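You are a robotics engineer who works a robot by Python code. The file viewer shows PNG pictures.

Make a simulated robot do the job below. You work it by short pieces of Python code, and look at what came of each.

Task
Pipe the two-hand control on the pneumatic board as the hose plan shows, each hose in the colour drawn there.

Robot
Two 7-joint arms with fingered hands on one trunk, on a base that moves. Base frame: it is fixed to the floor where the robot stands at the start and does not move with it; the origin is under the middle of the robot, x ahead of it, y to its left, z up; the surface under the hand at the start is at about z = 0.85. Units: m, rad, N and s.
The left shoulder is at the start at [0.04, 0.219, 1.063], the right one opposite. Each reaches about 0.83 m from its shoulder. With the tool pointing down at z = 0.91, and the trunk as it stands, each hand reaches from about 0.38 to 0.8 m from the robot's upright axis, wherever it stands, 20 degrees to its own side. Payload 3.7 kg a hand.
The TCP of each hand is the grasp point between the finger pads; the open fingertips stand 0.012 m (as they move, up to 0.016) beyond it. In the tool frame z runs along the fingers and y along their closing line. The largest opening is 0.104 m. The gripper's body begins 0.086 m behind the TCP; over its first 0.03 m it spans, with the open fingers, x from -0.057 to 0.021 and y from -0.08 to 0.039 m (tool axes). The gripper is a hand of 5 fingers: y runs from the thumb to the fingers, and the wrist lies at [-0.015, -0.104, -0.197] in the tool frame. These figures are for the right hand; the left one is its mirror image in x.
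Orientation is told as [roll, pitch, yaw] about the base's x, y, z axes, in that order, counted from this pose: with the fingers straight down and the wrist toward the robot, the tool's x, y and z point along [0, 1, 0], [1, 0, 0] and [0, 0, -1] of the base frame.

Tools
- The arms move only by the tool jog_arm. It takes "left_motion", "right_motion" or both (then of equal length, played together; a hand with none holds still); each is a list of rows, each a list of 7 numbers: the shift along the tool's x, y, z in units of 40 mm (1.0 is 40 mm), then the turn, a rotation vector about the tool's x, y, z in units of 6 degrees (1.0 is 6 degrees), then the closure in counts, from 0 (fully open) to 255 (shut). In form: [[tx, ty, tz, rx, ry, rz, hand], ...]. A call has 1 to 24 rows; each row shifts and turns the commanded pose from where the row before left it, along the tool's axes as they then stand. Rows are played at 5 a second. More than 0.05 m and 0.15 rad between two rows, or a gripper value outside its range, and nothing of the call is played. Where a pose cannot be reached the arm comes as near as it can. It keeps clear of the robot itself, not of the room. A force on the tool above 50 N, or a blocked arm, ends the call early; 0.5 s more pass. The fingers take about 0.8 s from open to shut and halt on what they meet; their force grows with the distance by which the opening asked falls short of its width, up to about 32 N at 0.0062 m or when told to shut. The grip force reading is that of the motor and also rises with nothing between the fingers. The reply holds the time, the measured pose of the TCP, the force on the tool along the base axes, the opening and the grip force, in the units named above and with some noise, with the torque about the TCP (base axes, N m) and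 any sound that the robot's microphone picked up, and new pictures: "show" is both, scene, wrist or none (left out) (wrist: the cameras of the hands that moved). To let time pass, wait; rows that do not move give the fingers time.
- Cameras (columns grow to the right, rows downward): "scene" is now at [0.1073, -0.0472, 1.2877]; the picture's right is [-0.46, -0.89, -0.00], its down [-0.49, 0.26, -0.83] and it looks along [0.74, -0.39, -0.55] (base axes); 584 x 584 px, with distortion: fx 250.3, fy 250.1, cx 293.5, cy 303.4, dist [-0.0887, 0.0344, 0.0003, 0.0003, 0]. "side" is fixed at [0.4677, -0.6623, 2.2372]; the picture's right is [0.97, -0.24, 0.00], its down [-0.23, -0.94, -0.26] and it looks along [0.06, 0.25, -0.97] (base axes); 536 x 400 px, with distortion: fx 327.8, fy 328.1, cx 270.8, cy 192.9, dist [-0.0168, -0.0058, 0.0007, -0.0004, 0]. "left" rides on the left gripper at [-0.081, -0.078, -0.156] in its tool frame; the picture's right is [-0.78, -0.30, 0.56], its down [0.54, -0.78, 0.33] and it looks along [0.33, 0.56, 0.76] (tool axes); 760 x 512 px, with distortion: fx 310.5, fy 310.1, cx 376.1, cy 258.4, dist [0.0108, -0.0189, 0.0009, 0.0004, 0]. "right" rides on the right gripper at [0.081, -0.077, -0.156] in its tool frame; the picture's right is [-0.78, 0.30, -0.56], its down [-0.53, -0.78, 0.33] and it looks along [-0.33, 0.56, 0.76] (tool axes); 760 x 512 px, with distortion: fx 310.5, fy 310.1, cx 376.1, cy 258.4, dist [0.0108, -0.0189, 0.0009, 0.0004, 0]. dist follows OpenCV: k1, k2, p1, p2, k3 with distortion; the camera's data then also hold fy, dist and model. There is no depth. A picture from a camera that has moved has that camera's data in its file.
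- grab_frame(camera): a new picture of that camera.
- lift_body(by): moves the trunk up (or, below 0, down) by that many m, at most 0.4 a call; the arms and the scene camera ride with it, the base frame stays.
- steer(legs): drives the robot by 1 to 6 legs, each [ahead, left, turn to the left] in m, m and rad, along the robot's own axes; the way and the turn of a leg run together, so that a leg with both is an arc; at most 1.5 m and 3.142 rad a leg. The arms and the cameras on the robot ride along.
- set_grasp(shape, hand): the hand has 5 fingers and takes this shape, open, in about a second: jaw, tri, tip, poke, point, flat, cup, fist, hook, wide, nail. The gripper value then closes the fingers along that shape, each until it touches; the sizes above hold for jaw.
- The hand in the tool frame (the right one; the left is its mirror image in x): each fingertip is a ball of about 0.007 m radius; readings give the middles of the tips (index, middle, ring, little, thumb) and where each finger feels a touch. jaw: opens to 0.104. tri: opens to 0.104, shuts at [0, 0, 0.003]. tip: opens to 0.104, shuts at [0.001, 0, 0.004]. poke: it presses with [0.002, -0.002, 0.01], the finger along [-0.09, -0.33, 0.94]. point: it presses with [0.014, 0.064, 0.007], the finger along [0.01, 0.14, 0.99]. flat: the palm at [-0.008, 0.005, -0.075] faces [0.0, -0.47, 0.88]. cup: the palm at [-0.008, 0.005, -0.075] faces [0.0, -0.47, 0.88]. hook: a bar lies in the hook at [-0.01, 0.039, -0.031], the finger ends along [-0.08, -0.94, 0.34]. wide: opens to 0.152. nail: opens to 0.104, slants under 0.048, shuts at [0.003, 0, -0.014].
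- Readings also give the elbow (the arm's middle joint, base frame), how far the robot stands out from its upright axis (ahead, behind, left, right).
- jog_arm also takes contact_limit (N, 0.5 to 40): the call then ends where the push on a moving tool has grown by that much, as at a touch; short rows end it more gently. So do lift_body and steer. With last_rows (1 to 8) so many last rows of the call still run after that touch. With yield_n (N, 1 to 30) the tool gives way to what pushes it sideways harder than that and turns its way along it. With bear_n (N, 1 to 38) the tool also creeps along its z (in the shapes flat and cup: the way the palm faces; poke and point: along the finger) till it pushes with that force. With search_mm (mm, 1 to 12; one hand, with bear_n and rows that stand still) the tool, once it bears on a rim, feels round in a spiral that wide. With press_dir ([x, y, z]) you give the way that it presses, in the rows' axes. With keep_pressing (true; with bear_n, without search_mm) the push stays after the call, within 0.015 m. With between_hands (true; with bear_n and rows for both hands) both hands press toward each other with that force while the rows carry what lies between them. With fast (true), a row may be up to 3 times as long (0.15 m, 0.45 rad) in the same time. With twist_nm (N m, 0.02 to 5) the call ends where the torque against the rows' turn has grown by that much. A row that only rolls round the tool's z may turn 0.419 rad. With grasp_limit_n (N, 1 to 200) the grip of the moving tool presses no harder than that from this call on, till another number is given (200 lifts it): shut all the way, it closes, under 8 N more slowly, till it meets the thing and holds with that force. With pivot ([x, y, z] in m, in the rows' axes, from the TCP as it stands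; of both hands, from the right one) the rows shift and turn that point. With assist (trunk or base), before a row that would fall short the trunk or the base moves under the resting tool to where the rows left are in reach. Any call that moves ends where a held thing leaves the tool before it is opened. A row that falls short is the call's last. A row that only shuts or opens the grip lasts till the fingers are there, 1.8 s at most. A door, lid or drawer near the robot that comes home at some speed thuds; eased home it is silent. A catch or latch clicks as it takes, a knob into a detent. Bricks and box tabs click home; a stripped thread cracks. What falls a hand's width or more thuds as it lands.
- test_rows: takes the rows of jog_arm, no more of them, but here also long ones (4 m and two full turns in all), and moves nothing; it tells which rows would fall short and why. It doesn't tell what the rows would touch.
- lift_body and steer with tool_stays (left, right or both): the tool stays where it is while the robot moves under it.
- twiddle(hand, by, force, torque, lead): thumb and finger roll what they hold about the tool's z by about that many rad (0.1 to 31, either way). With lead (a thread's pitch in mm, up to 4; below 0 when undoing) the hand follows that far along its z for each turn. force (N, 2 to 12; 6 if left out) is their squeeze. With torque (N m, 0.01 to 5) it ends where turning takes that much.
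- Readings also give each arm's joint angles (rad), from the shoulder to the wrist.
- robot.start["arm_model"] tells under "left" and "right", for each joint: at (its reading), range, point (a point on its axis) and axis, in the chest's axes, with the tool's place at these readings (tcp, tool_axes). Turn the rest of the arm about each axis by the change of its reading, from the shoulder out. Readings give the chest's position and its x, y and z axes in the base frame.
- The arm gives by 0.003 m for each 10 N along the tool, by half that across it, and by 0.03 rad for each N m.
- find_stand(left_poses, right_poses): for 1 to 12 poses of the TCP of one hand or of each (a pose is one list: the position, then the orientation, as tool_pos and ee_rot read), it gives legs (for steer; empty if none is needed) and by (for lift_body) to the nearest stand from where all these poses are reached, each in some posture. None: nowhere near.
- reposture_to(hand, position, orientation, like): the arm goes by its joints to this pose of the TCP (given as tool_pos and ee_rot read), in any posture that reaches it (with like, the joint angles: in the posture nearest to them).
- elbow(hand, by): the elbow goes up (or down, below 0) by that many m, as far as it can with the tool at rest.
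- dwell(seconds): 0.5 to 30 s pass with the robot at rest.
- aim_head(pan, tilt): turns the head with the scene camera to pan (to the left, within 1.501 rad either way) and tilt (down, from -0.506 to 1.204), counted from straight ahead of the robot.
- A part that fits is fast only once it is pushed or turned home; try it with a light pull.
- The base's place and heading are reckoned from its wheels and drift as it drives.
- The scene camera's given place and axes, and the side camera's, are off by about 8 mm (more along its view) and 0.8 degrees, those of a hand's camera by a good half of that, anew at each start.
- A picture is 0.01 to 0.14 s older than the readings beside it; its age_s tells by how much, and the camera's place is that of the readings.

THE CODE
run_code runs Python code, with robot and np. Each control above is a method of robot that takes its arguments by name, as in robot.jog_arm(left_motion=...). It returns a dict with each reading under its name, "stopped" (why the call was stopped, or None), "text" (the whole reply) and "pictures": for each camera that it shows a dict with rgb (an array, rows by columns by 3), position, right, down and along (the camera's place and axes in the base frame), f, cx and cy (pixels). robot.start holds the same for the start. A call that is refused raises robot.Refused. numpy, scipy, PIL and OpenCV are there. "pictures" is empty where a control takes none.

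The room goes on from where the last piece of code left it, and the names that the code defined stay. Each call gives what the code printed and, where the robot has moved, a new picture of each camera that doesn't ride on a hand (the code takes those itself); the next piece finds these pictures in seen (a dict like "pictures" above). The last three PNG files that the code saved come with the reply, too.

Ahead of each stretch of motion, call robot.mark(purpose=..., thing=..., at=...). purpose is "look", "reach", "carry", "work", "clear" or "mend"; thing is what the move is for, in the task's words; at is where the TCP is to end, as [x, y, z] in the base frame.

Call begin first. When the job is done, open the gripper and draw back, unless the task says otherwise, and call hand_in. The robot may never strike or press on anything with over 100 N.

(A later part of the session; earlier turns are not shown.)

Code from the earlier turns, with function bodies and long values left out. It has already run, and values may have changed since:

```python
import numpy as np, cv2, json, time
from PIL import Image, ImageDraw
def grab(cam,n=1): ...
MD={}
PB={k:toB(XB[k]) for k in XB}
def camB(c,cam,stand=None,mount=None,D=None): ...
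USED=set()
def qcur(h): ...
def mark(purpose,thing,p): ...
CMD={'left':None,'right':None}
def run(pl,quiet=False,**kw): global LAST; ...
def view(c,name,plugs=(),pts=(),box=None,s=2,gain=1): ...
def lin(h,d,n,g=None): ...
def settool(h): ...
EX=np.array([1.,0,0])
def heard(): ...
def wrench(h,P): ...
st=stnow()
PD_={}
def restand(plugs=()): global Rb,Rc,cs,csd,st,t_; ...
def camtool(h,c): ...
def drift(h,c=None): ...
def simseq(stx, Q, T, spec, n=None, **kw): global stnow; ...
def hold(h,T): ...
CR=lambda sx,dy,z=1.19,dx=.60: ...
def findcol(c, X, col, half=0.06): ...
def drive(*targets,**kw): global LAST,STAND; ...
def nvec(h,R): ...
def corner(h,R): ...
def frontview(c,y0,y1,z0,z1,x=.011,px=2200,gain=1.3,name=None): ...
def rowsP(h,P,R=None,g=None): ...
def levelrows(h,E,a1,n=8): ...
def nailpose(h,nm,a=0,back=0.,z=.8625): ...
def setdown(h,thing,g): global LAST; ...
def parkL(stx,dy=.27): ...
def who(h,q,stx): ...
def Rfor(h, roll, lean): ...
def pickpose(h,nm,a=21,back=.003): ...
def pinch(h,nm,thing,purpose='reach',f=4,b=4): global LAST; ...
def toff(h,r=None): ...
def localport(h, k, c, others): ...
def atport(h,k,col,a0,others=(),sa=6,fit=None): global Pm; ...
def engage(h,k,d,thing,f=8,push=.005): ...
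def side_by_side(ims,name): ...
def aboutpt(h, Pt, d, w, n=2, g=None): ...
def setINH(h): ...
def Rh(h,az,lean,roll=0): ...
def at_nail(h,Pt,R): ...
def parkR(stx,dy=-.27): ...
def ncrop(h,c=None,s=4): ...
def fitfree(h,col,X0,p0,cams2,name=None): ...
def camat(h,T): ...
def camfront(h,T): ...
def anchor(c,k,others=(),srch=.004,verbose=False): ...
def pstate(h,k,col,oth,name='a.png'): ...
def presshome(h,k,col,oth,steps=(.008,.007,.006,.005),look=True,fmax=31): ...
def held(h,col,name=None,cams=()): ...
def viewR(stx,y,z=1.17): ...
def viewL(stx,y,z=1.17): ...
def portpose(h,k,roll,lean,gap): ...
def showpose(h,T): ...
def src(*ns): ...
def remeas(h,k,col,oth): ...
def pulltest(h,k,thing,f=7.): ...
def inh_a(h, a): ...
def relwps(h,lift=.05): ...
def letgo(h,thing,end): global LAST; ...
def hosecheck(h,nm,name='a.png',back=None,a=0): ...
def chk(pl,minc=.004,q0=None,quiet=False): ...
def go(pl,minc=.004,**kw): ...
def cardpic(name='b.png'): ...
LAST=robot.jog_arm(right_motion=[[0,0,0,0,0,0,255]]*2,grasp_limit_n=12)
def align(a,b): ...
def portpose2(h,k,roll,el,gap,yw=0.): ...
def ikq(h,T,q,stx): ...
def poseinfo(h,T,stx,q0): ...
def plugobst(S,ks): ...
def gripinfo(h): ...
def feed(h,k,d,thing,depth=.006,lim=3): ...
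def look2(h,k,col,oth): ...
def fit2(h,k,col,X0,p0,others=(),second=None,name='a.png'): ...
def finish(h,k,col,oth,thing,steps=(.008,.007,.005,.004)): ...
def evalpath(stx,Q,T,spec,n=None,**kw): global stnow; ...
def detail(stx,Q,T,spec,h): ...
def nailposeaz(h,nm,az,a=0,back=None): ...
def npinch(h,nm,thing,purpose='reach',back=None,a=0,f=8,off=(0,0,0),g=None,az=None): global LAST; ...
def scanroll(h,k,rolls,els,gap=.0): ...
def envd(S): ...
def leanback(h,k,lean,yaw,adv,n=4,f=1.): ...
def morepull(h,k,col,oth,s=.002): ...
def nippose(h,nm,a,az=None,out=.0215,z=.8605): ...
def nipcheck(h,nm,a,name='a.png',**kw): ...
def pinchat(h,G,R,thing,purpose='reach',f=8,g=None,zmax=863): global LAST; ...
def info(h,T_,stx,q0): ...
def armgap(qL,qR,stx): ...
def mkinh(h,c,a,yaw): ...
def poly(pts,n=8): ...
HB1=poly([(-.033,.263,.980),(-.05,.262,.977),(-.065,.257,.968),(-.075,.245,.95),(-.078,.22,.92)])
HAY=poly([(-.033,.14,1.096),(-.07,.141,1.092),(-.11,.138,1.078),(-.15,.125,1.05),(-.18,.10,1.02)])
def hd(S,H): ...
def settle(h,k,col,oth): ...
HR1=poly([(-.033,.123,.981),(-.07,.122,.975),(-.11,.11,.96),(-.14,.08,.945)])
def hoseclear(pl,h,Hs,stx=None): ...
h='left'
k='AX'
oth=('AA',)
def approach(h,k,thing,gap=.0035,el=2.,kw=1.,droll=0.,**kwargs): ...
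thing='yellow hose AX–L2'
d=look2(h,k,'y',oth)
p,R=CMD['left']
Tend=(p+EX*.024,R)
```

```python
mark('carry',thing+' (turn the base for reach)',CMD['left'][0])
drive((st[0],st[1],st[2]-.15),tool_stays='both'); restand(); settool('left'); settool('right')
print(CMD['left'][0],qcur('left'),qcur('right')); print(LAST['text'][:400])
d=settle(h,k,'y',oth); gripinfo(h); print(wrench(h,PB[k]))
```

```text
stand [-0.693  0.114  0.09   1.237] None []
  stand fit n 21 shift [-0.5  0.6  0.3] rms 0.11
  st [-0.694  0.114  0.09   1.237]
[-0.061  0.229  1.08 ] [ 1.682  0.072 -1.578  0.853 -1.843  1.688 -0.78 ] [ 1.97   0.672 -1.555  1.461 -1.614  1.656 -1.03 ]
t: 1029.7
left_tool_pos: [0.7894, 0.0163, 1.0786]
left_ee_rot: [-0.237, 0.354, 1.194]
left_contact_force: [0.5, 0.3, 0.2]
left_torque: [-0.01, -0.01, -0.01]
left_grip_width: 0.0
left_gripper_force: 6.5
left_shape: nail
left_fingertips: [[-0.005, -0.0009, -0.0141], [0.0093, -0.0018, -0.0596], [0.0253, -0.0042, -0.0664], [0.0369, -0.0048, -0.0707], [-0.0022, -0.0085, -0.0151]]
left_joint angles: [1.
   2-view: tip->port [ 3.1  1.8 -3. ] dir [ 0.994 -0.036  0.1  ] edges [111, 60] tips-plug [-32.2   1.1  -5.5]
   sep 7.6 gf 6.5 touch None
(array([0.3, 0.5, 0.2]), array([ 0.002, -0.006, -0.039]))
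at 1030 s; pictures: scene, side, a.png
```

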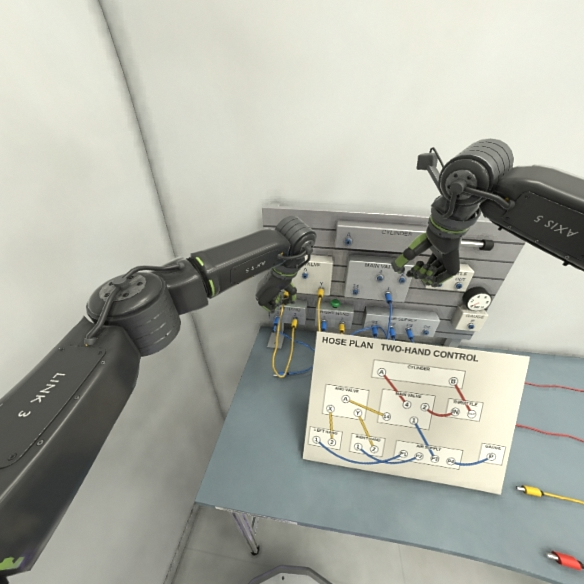

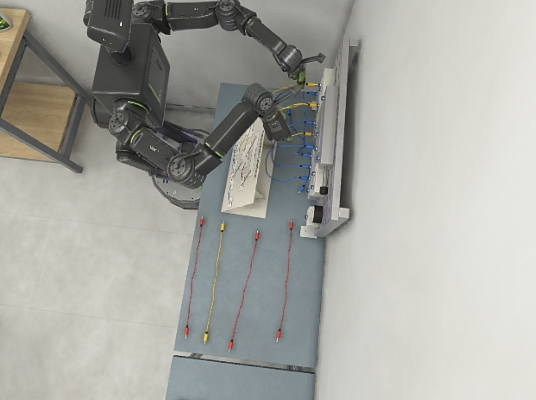

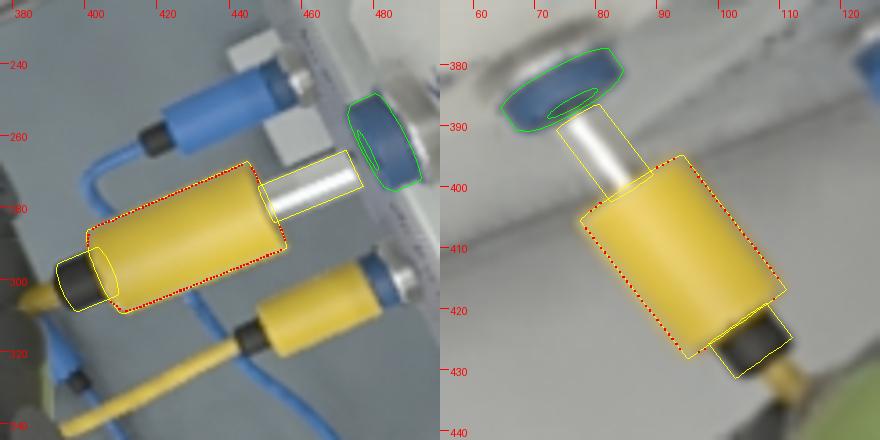

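```python
approach(h,k,thing,el=3,gap=.002); d=settle(h,k,'y',oth); print(d*1000); print(wrench(h,PB[k]))
if np.linalg.norm(d[1:])<.0016:
    feed(h,k,d,thing,depth=.004); d=look2(h,k,'y',oth); print(d*1000,LAST['stopped'])
```

```text
camera [-0.01   0.217  1.261] at engagement x -0.003 plug dir [0.999 0.    0.052]
rows 2
left card 0.116 gus 0.197 board 0.032 table 0.214 wall 0.102 other 0.132 chest 0.100 -err -0.000 lim 0.288
   2-view: tip->port [ 1.6  0.4 -2. ] dir [ 0.999 -0.001  0.048] edges [111, 61] tips-plug [-33.3   1.7  -3.7]
[ 1.634  0.366 -1.984]
(array([ 0.1, -0.8,  0.5]), array([-0.018,  0.017,  0.062]))
at 1031 s; pictures: scene, side, a.png
```

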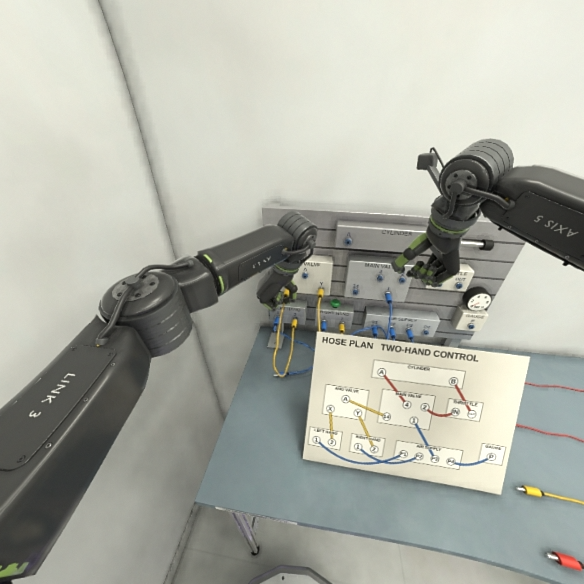

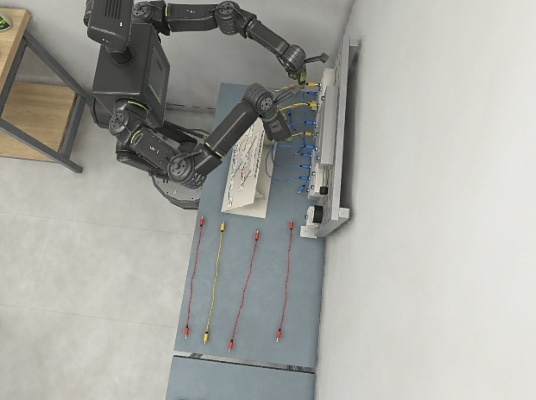

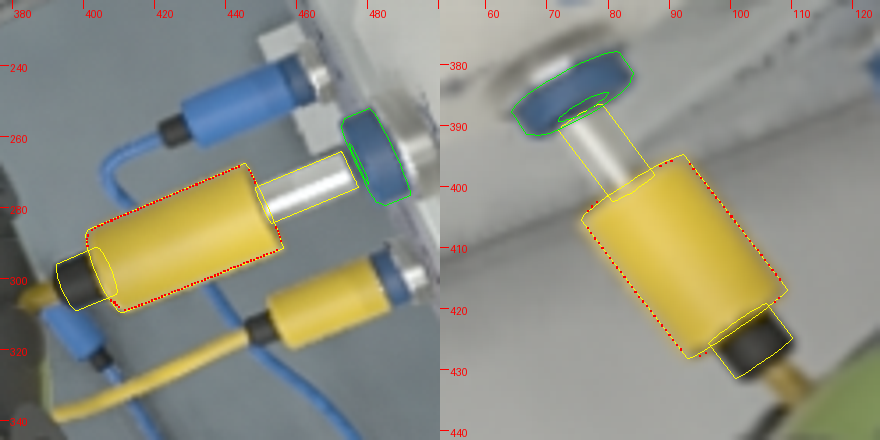

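```python
feed(h,k,d,thing,depth=.004); print(LAST['stopped']); d=look2(h,k,'y',oth); print(d*1000)
```

```text
STOPPED stopped in row 6 (left hand): the force on the tool changed by as much as was asked; the commanded pose now lies on the row's line, as far along as the tool got
  ! left joints allow a turn about the tool's z of: [2.094, -0.175]
  ! stopped in row 6 (left hand): the force on the tool changed by as much as was asked; the commanded pose now lies on the row's line, as far along as the tool got
l p [ -60.1  229.4 1080.7] F [-3.3 -0.1 -0.2] T [ 0.01 -0.05  0.  ] w 0.0000 gf 10 q [ 1.68  0.   -1.58  0.71 -1.82  1.72 -0.83] sw 92 dev [-4.3 -0.5  0.5] 0.1deg
stopped in row 6 (left hand): the force on the tool changed by as much as was asked; the commanded pose now lies on the row's line, as far along as the tool got
   2-view: tip->port [ 1.1 -0.9 -2. ] dir [ 0.995 -0.01   0.102] edges [116, 60] tips-plug [-31.4   0.5  -4.7]
   (array([-3.3, -0.1, -0.2]), array([ 0.009, -0.013,  0.004]))
   sep 7.6 gf 10.5 touch None
[ 1.111 -0.87  -2.038]
at 1032 s; pictures: scene, side, a.png
```

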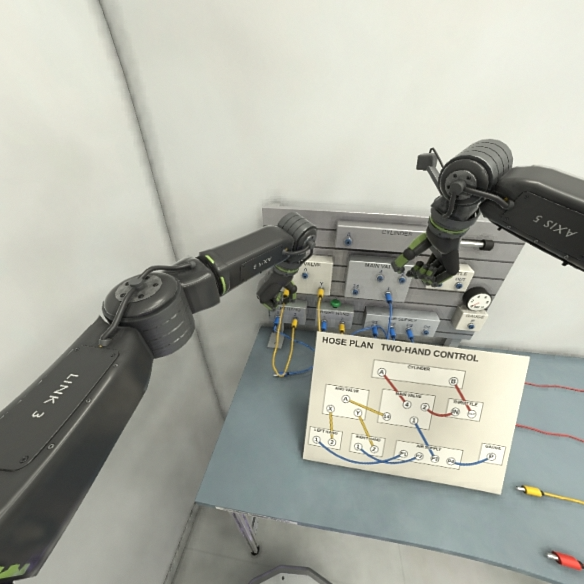

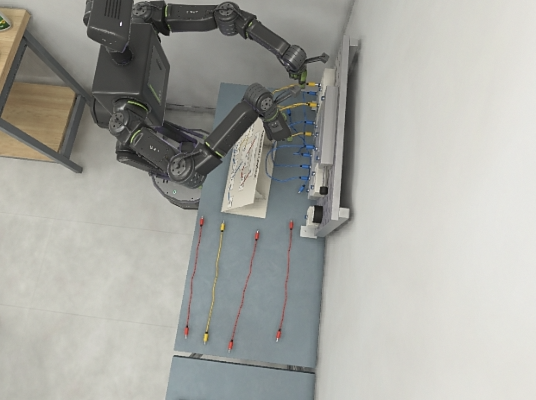

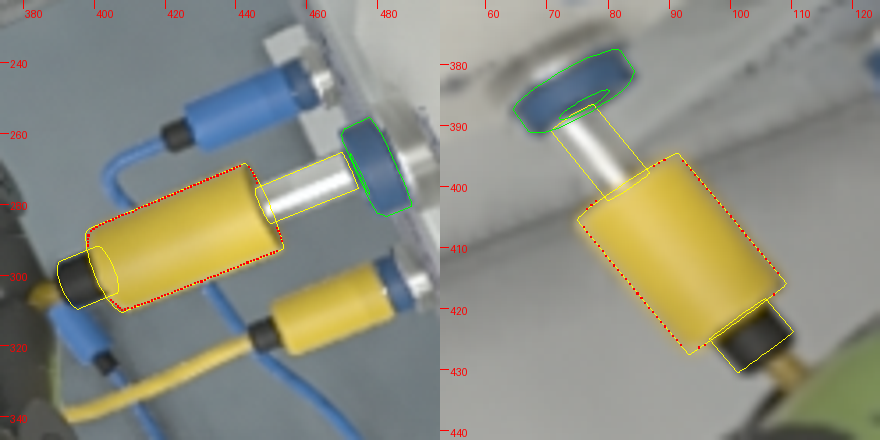

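```python
mark('mend',thing+' off the rim',CMD[h][0]-EX*.004); run(lin(h,[-.0045,0,0],2),quiet=True); d=settle(h,k,'y',oth); print(wrench(h,PB[k])); gripinfo(h)
```

```text
Traceback (most recent call last):
  File "code413", line 1, in <module>
    mark('mend',thing+' off the rim',CMD[h][0]-EX*.004); run(lin(h,[-.0045,0,0],2),quiet=True); d=settle(h,k,'y',oth); print(wrench(h,PB[k])); gripinfo(h)
                                     ~~~~~~^^^
TypeError: 'NoneType' object is not subscriptable
at 1032 s; pictures: none, as the robot has not moved
```

```python
settool(h); mark('mend',thing+' off the rim',CMD[h][0]-EX*.004); run(lin(h,[-.0045,0,0],2),quiet=True); d=settle(h,k,'y',oth); print(wrench(h,PB[k])); gripinfo(h)
```

```text
2-view: tip->port [ 3.1 -0.3  2. ] dir [1.    0.02  0.023] edges [108, 59] tips-plug [-34.7   0.1  -2.1]
(array([-0.6,  0.1, -0.6]), array([ 0.018, -0.066, -0.007]))
   sep 7.6 gf 6.2 touch None
at 1033 s; pictures: scene, side, a.png
```

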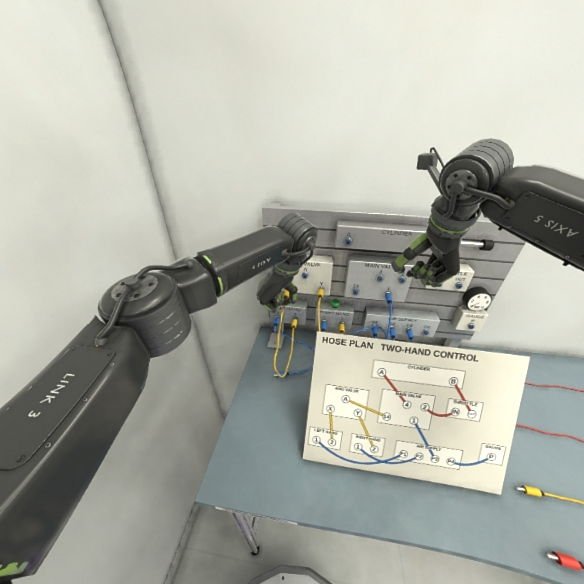

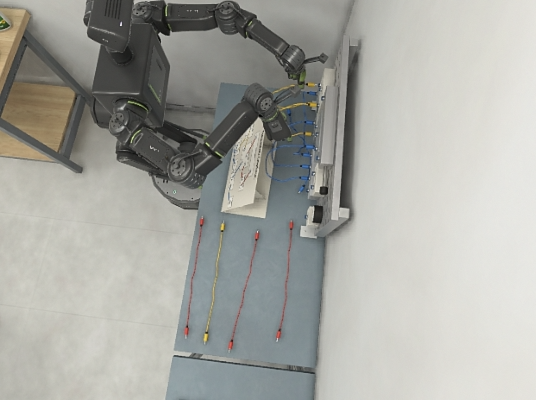

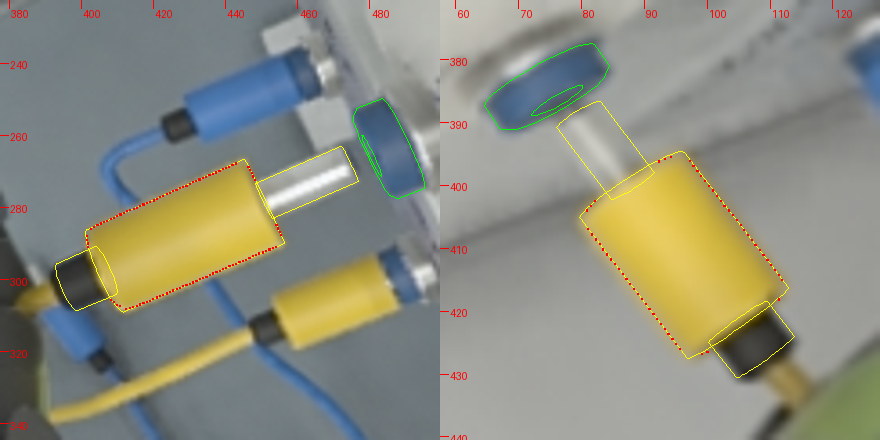

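```python
feed(h,k,d,thing,depth=.004); print(LAST['stopped'])
if CMD[h] is None: settool(h)
d=look2(h,k,'y',oth); print(d*1000)
```

```text
None
   2-view: tip->port [-1.6 -0.3  0.7] dir [ 1.     0.015 -0.   ] edges [107, 62] tips-plug [-33.2   1.3  -0.4]
   (array([-2.3, -0.7, -0.9]), array([-0.002, -0.064,  0.04 ]))
   sep 7.6 gf 6.7 touch None
[-1.63  -0.313  0.715]
at 1035 s; pictures: scene, side, a.png
```

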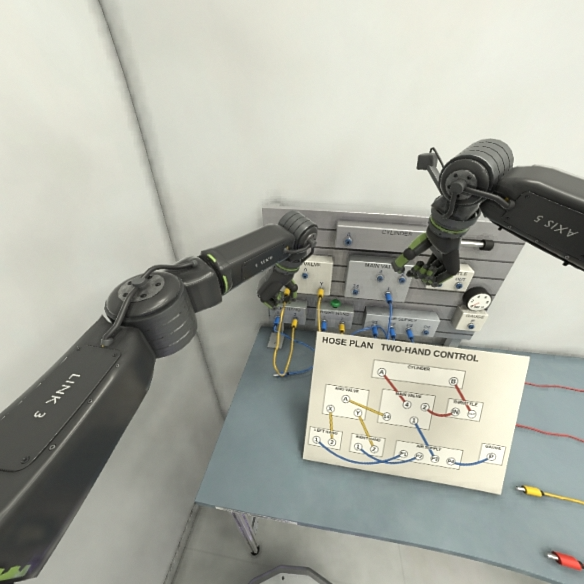

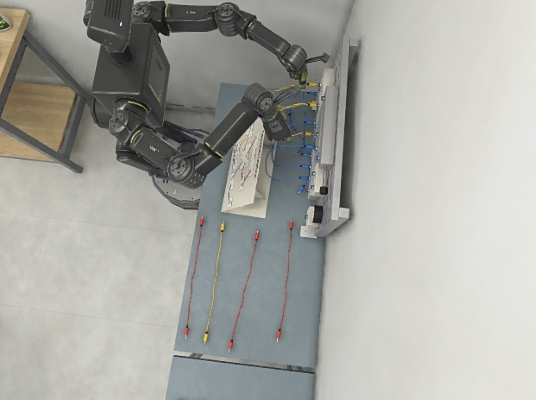

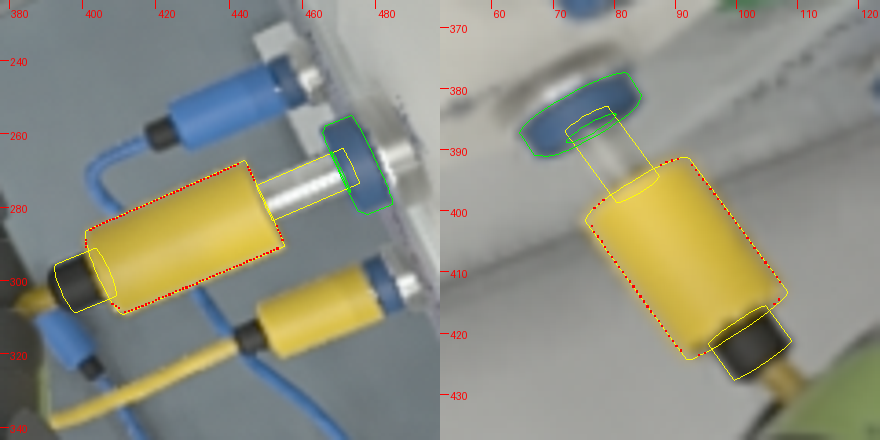

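```python
mark('work',thing+' into AX',CMD[h][0]+EX*.006); go(leanback(h,k,3,0,.006,f=.85),grasp_limit_n=24,quiet=True); print(LAST['stopped'],heard()); d=look2(h,k,'y',oth)
```

```text
rows 4
left card 0.118 gus 0.202 board 0.029 table 0.216 wall 0.099 other 0.131 chest 0.098 -err -0.000 lim 0.299
None []
   2-view: tip->port [-6.1 -0.1  0.1] dir [ 0.999 -0.049  0.015] edges [106, 62] tips-plug [-31.4   1.2  -1.9]
   (array([-4.5, -0. , -0.1]), array([ 0.012, -0.018,  0.022]))
   sep 6.2 gf 24.0 touch None
at 1036 s; pictures: scene, side, a.png
```

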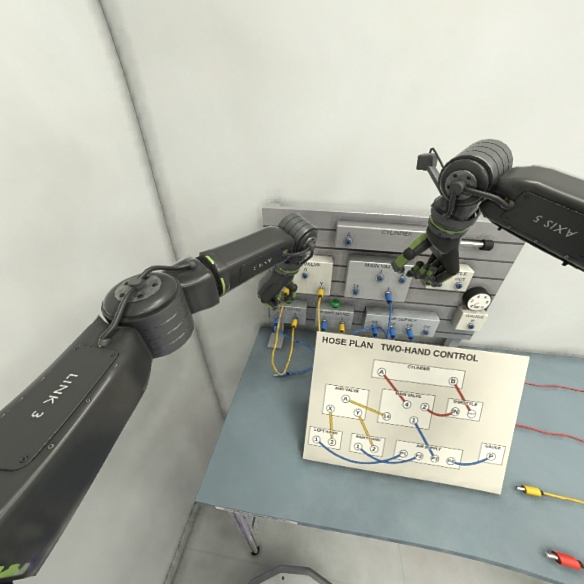

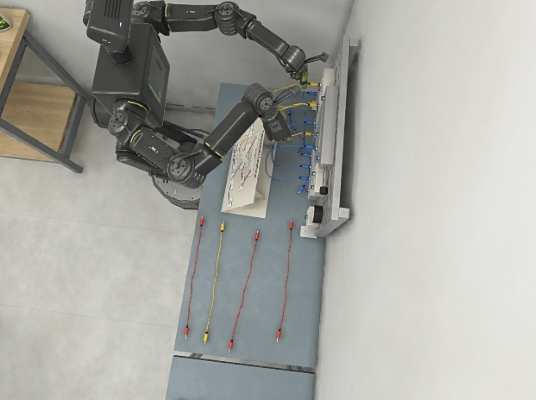

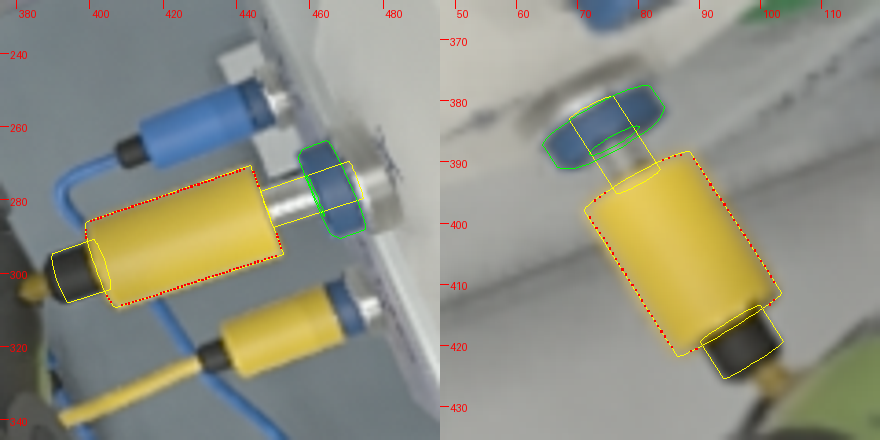

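```python
run(lin(h,[.002,-.0015,.001],1),quiet=True); finish(h,k,'y',oth,thing,steps=(.006,.006,.005,.004)); print(USED)
```

```text
step 0 [-0.3 -1.3] [-9.7  1.7 -3. ] [-0.004 -0.181 -0.083] NO TOUCH []
   2-view: tip->port [-7.5 -0.5  1. ] dir [ 0.997  0.019 -0.073] edges [106, 64] tips-plug [-26.3   0.9  -4.8]
 step 1 [ 1.5 -2. ] [-14.7   0.8  -5.6] [ 0.029 -0.309 -0.047] NO TOUCH []
   2-view: tip->port [-7.8 -0.4  0.8] dir [ 0.998  0.014 -0.069] edges [105, 64] tips-plug [-22.1   1.3  -7.7]
 step 2 [ 0.8 -2. ] [-18.1  -0.7  -3.8] [ 0.045 -0.217  0.002] NO TOUCH []
   2-view: tip->port [-8.1 -0.2  0.4] dir [ 0.999 -0.002 -0.049] edges [91, 61] tips-plug [-18.1   0.5  -9.2]
 step 3 [-0. -2.] [-21.   -0.8  -2.3] [ 0.05  -0.081  0.023] NO TOUCH ['heard: snap']
   2-view: tip->port [-12.6  -0.2   0.1] dir [ 1.    -0.008  0.014] edges [100, 61] tips-plug [-20.1   1.  -10. ]
   (array([-21. ,  -0.8,  -2.3]), array([ 0.05 , -0.081,  0.023]))
   sep 6.9 gf 24.2 touch None
   pull [ 1.1 -2.6 -0.7] []
   2-view: tip->port [-12.6  -0.2   0.5] dir [ 0.999 -0.022  0.024] edges [108, 61] tips-plug [-30.6   1.5  -7.6]
   (array([ 1.1, -2.6, -0.7]), array([-0.022, -0.03 ,  0.115]))
   sep 6.9 gf 11.0 touch None
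{'R1', 'M1', 'AY', 'P2', 'L1', 'L2', 'P3', 'P1', 'R2'}
at 1043 s; pictures: scene, side, a.png
```

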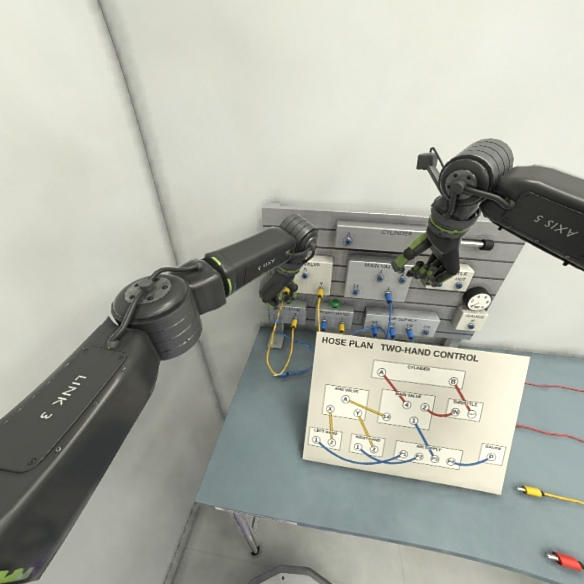

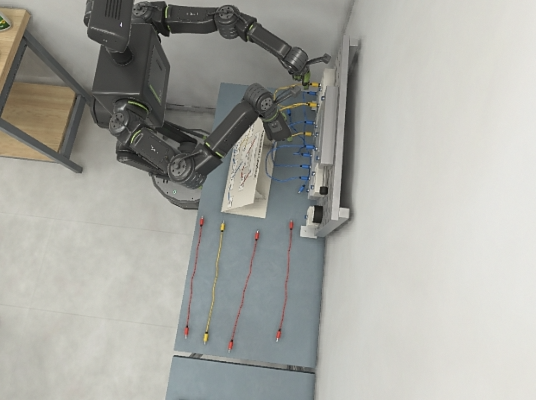

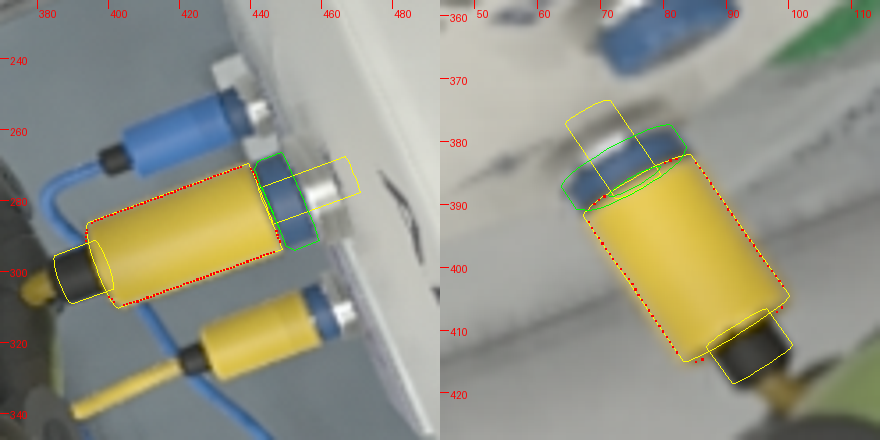

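```python
mark('work','light pull at AX',CMD[h][0]+np.array([-.005,-.001,.004])); run(lin(h,[-.005,-.001,.004],3),quiet=True); d=look2(h,k,'y',oth); F_,_=wrench(h,PB[k])
if d[0]<-.0113 and F_[0]>4: USED.add(k); print(k,'HOLDS')
```

```text
2-view: tip->port [-12.5  -0.5   1. ] dir [ 1.    -0.016 -0.02 ] edges [107, 63] tips-plug [-34.    1.5  -3.9]
   (array([ 6.5, -1.3,  0. ]), array([0.008, 0.041, 0.032]))
   sep 5.2 gf 23.8 touch None
AX HOLDS
at 1044 s; pictures: scene, side, a.png
```

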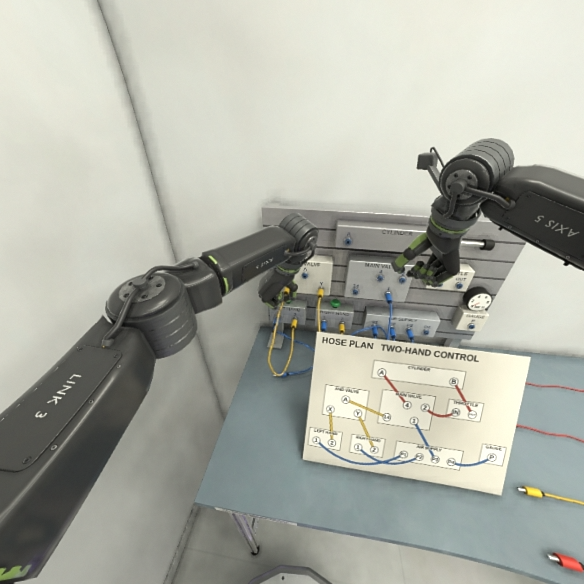

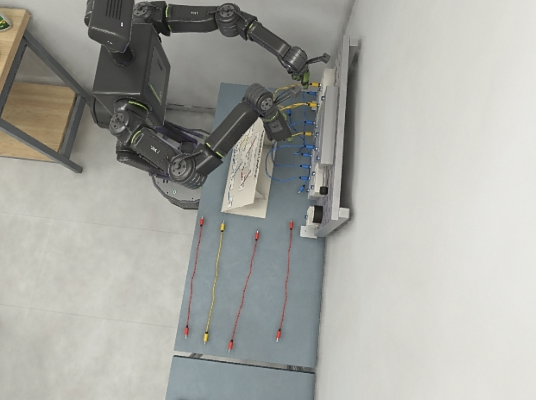

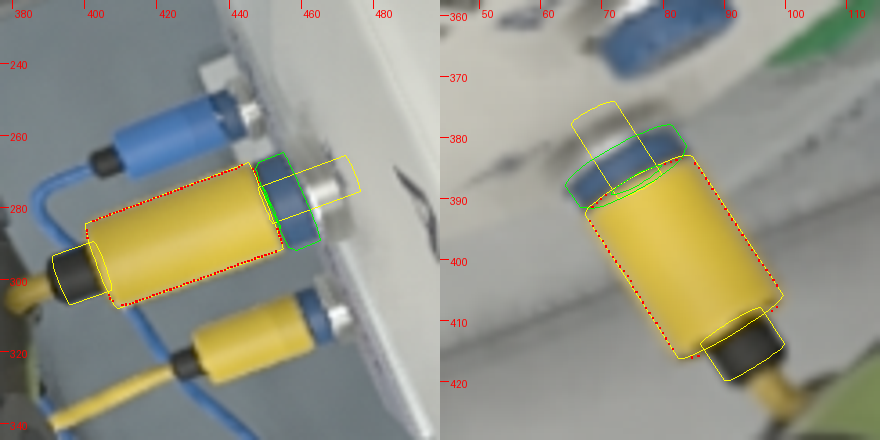

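```python
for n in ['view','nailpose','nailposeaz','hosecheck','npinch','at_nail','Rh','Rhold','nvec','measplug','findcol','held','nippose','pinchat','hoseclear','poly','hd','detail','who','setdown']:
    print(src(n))
cl=camB(grab('left',4),'left'); cr=camB(grab('right',4),'right')
Image.fromarray(cl['rgb'].astype(np.uint8)).resize((1520,1024),Image.LANCZOS).save('a.png'); Image.fromarray(cr['rgb'].astype(np.uint8)).resize((1520,1024),Image.LANCZOS).save('b.png')
```

```text
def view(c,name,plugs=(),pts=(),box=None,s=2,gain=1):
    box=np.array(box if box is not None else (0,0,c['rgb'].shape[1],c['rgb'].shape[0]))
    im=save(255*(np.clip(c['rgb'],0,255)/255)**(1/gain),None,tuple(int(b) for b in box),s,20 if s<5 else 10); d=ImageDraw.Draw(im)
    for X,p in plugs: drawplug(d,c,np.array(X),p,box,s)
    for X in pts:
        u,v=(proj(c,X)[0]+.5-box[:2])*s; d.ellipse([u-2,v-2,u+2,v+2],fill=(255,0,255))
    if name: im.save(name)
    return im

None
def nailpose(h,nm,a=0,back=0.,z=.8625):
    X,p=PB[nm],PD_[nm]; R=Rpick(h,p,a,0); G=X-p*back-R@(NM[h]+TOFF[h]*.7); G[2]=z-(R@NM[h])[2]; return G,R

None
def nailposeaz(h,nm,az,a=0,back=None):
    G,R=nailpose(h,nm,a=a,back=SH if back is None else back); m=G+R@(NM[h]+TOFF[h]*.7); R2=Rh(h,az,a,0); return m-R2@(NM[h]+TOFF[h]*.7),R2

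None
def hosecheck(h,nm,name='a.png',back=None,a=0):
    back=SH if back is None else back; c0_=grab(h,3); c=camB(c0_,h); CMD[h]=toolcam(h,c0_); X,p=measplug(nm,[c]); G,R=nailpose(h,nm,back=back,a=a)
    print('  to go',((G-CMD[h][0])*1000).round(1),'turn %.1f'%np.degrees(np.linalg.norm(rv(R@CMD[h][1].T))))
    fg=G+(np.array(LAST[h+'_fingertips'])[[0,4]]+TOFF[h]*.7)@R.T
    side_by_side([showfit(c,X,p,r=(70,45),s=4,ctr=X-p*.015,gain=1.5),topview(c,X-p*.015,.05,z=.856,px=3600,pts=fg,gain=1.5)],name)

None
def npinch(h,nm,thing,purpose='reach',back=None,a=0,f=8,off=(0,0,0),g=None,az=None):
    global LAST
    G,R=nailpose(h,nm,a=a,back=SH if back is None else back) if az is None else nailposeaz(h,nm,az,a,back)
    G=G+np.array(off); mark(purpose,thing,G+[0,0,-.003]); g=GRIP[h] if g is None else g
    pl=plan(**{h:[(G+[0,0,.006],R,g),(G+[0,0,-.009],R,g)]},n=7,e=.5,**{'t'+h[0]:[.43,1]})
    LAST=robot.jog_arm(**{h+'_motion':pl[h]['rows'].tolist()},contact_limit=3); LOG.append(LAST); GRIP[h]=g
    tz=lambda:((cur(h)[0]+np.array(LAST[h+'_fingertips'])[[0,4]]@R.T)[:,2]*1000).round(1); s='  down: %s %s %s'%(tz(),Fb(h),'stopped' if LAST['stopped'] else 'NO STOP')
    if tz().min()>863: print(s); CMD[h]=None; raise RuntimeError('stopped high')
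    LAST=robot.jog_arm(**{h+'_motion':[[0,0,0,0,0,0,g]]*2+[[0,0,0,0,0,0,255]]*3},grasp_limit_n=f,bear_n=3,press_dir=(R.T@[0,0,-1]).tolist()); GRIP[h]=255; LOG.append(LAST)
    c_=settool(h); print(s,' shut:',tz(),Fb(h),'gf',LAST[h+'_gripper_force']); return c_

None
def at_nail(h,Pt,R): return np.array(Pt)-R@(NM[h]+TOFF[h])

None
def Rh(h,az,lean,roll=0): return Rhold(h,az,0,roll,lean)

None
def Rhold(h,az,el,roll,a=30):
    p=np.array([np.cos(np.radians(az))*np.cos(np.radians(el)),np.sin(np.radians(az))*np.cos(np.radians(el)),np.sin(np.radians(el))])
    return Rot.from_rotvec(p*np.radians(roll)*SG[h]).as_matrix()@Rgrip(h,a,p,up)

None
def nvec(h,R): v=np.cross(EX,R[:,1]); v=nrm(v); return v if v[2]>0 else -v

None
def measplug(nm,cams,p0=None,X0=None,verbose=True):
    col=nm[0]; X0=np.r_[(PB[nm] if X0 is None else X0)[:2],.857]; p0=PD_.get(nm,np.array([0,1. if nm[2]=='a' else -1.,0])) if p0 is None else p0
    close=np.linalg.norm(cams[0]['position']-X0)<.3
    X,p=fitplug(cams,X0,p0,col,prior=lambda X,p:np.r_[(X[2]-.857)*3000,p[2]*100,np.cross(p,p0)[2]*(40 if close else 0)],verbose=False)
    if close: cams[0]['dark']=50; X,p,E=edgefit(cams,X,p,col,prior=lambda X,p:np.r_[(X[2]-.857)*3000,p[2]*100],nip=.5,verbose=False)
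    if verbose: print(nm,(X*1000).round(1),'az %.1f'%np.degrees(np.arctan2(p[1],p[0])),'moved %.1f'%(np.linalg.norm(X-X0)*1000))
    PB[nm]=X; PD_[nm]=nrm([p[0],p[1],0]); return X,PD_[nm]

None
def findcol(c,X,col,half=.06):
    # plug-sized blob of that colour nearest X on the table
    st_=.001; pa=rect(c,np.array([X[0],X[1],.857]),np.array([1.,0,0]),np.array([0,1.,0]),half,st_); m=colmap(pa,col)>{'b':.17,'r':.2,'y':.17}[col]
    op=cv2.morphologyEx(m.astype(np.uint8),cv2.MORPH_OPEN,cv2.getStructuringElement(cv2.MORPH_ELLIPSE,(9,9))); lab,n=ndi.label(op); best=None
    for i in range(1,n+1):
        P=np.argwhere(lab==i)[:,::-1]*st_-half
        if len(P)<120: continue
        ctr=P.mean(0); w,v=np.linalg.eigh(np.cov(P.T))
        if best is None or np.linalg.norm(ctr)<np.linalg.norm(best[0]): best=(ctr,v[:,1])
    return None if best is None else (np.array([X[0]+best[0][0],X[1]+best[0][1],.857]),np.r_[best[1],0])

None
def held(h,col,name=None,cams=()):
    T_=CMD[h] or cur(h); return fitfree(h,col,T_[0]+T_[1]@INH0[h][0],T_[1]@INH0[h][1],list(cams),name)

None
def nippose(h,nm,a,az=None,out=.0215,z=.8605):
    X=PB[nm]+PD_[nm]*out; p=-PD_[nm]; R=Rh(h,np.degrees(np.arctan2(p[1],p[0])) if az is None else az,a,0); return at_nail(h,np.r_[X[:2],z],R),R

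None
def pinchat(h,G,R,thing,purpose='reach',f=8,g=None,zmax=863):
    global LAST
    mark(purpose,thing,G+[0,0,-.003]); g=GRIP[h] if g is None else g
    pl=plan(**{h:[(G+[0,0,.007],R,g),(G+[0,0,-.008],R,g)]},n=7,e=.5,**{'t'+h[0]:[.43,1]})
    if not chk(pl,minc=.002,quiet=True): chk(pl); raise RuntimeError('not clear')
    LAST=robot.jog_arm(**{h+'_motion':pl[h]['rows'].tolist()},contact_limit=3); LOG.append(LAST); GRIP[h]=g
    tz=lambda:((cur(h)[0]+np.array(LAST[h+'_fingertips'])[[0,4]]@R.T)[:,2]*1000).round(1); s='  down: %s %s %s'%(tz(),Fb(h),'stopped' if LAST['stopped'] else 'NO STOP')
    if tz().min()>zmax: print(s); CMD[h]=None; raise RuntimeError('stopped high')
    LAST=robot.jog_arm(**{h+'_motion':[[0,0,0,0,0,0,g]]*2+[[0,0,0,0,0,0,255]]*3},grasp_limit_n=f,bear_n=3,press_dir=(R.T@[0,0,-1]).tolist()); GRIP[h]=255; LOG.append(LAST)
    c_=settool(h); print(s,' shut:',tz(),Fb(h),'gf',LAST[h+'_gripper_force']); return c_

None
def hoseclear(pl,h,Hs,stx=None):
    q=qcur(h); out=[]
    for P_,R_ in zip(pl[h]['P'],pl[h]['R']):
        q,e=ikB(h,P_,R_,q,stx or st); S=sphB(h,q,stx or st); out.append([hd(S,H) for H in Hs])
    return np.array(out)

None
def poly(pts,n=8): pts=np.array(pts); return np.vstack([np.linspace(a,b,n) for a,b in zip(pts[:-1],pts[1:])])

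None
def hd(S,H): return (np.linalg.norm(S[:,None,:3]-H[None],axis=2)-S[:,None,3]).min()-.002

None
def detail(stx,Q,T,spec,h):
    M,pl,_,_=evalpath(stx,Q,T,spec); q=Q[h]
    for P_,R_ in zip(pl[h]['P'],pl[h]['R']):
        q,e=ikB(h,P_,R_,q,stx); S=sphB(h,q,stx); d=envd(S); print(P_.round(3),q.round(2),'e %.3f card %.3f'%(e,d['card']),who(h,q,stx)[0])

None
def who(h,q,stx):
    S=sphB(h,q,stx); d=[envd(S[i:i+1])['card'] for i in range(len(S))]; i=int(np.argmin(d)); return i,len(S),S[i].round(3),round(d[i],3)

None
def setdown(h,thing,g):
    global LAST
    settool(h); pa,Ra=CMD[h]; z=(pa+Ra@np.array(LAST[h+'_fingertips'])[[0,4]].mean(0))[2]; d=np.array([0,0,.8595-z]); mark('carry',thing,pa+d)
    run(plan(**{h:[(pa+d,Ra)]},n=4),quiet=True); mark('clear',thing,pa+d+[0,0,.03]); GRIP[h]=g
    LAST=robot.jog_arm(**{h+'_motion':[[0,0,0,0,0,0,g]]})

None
at 1044 s; pictures: a.png, b.png
```

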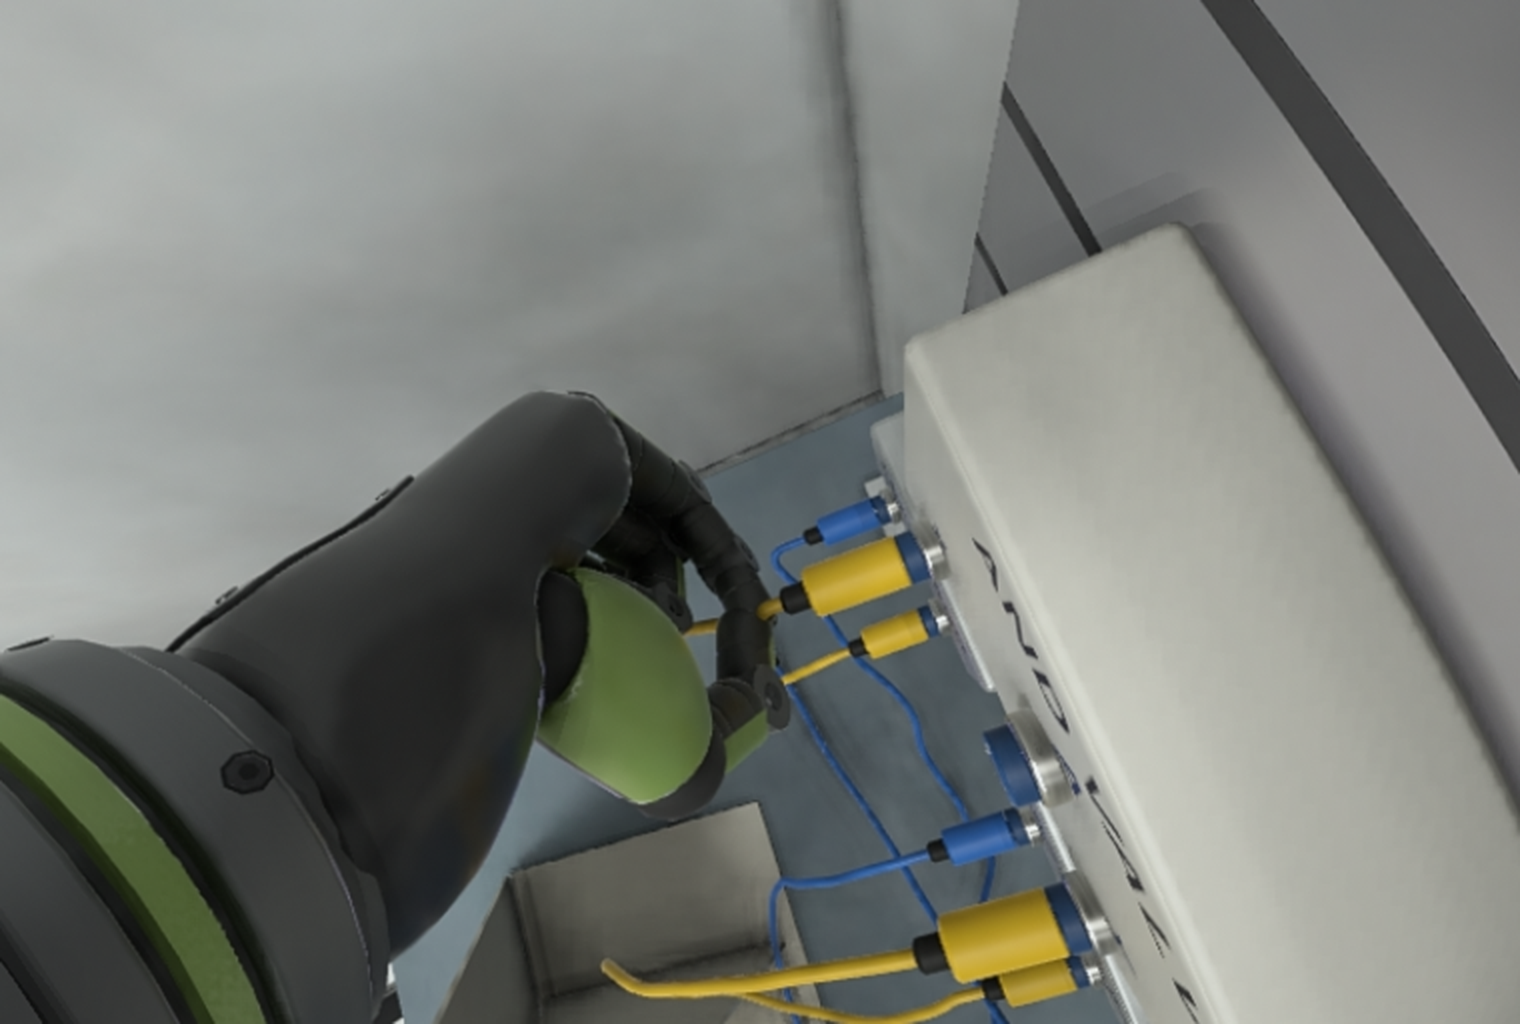

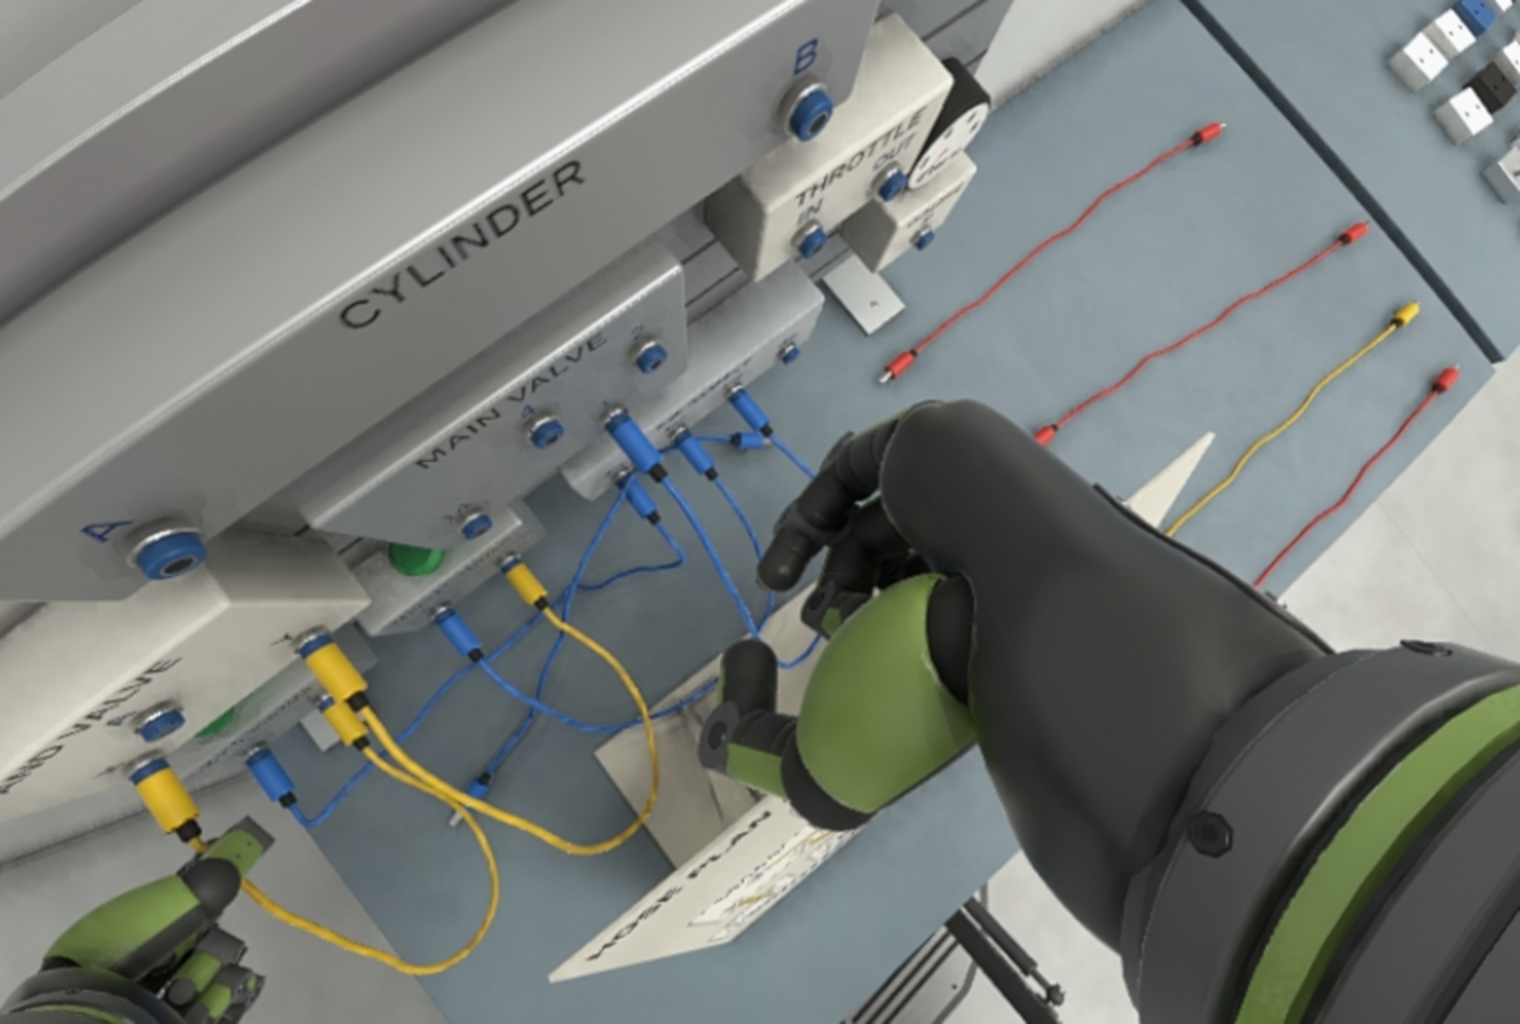

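```python
cs=camB(grab('scene',4),'scene'); csd=camB(grab('side',4),'side')
a=view(cs,None,box=(240,270,360,400),s=6,gain=1.3); b=view(csd,None,box=(240,60,340,200),s=5.6,gain=1.3); side_by_side([a,b],'a.png')
view(cr,'b.png',box=(60,300,380,500),s=4,gain=1.3)
print([k_ for k_ in PB if k_.startswith('b2')],{k_:(PB[k_].round(3),PD_.get(k_)) for k_ in PB if k_.startswith('b2')}); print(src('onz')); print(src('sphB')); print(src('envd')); print(HB1[::8].round(3),HAY[::8].round(3),HR1[::8].round(3))
```

```text
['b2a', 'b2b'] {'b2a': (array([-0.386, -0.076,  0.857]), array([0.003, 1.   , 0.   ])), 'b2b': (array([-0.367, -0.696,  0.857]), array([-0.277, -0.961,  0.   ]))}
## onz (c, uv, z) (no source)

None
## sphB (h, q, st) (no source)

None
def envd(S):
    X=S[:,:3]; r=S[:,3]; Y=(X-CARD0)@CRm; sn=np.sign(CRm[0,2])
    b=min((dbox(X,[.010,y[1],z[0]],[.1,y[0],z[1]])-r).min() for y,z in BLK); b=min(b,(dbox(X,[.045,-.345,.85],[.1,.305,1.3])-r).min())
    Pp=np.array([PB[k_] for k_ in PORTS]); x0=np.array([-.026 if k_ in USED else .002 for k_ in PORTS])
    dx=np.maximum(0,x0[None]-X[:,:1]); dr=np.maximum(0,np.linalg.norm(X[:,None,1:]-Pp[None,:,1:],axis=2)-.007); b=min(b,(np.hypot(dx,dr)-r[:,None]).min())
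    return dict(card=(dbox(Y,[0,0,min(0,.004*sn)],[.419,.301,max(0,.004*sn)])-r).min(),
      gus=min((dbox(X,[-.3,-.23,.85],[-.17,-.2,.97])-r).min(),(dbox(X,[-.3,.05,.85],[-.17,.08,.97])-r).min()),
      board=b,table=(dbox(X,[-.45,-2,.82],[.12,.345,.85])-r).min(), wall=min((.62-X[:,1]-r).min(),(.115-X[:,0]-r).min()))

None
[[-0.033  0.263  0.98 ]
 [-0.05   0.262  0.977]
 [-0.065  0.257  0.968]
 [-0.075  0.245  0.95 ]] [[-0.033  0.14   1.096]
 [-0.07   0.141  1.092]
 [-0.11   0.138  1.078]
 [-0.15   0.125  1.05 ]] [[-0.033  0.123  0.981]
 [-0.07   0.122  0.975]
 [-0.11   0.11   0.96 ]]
at 1044 s; pictures: a.png, b.png
```

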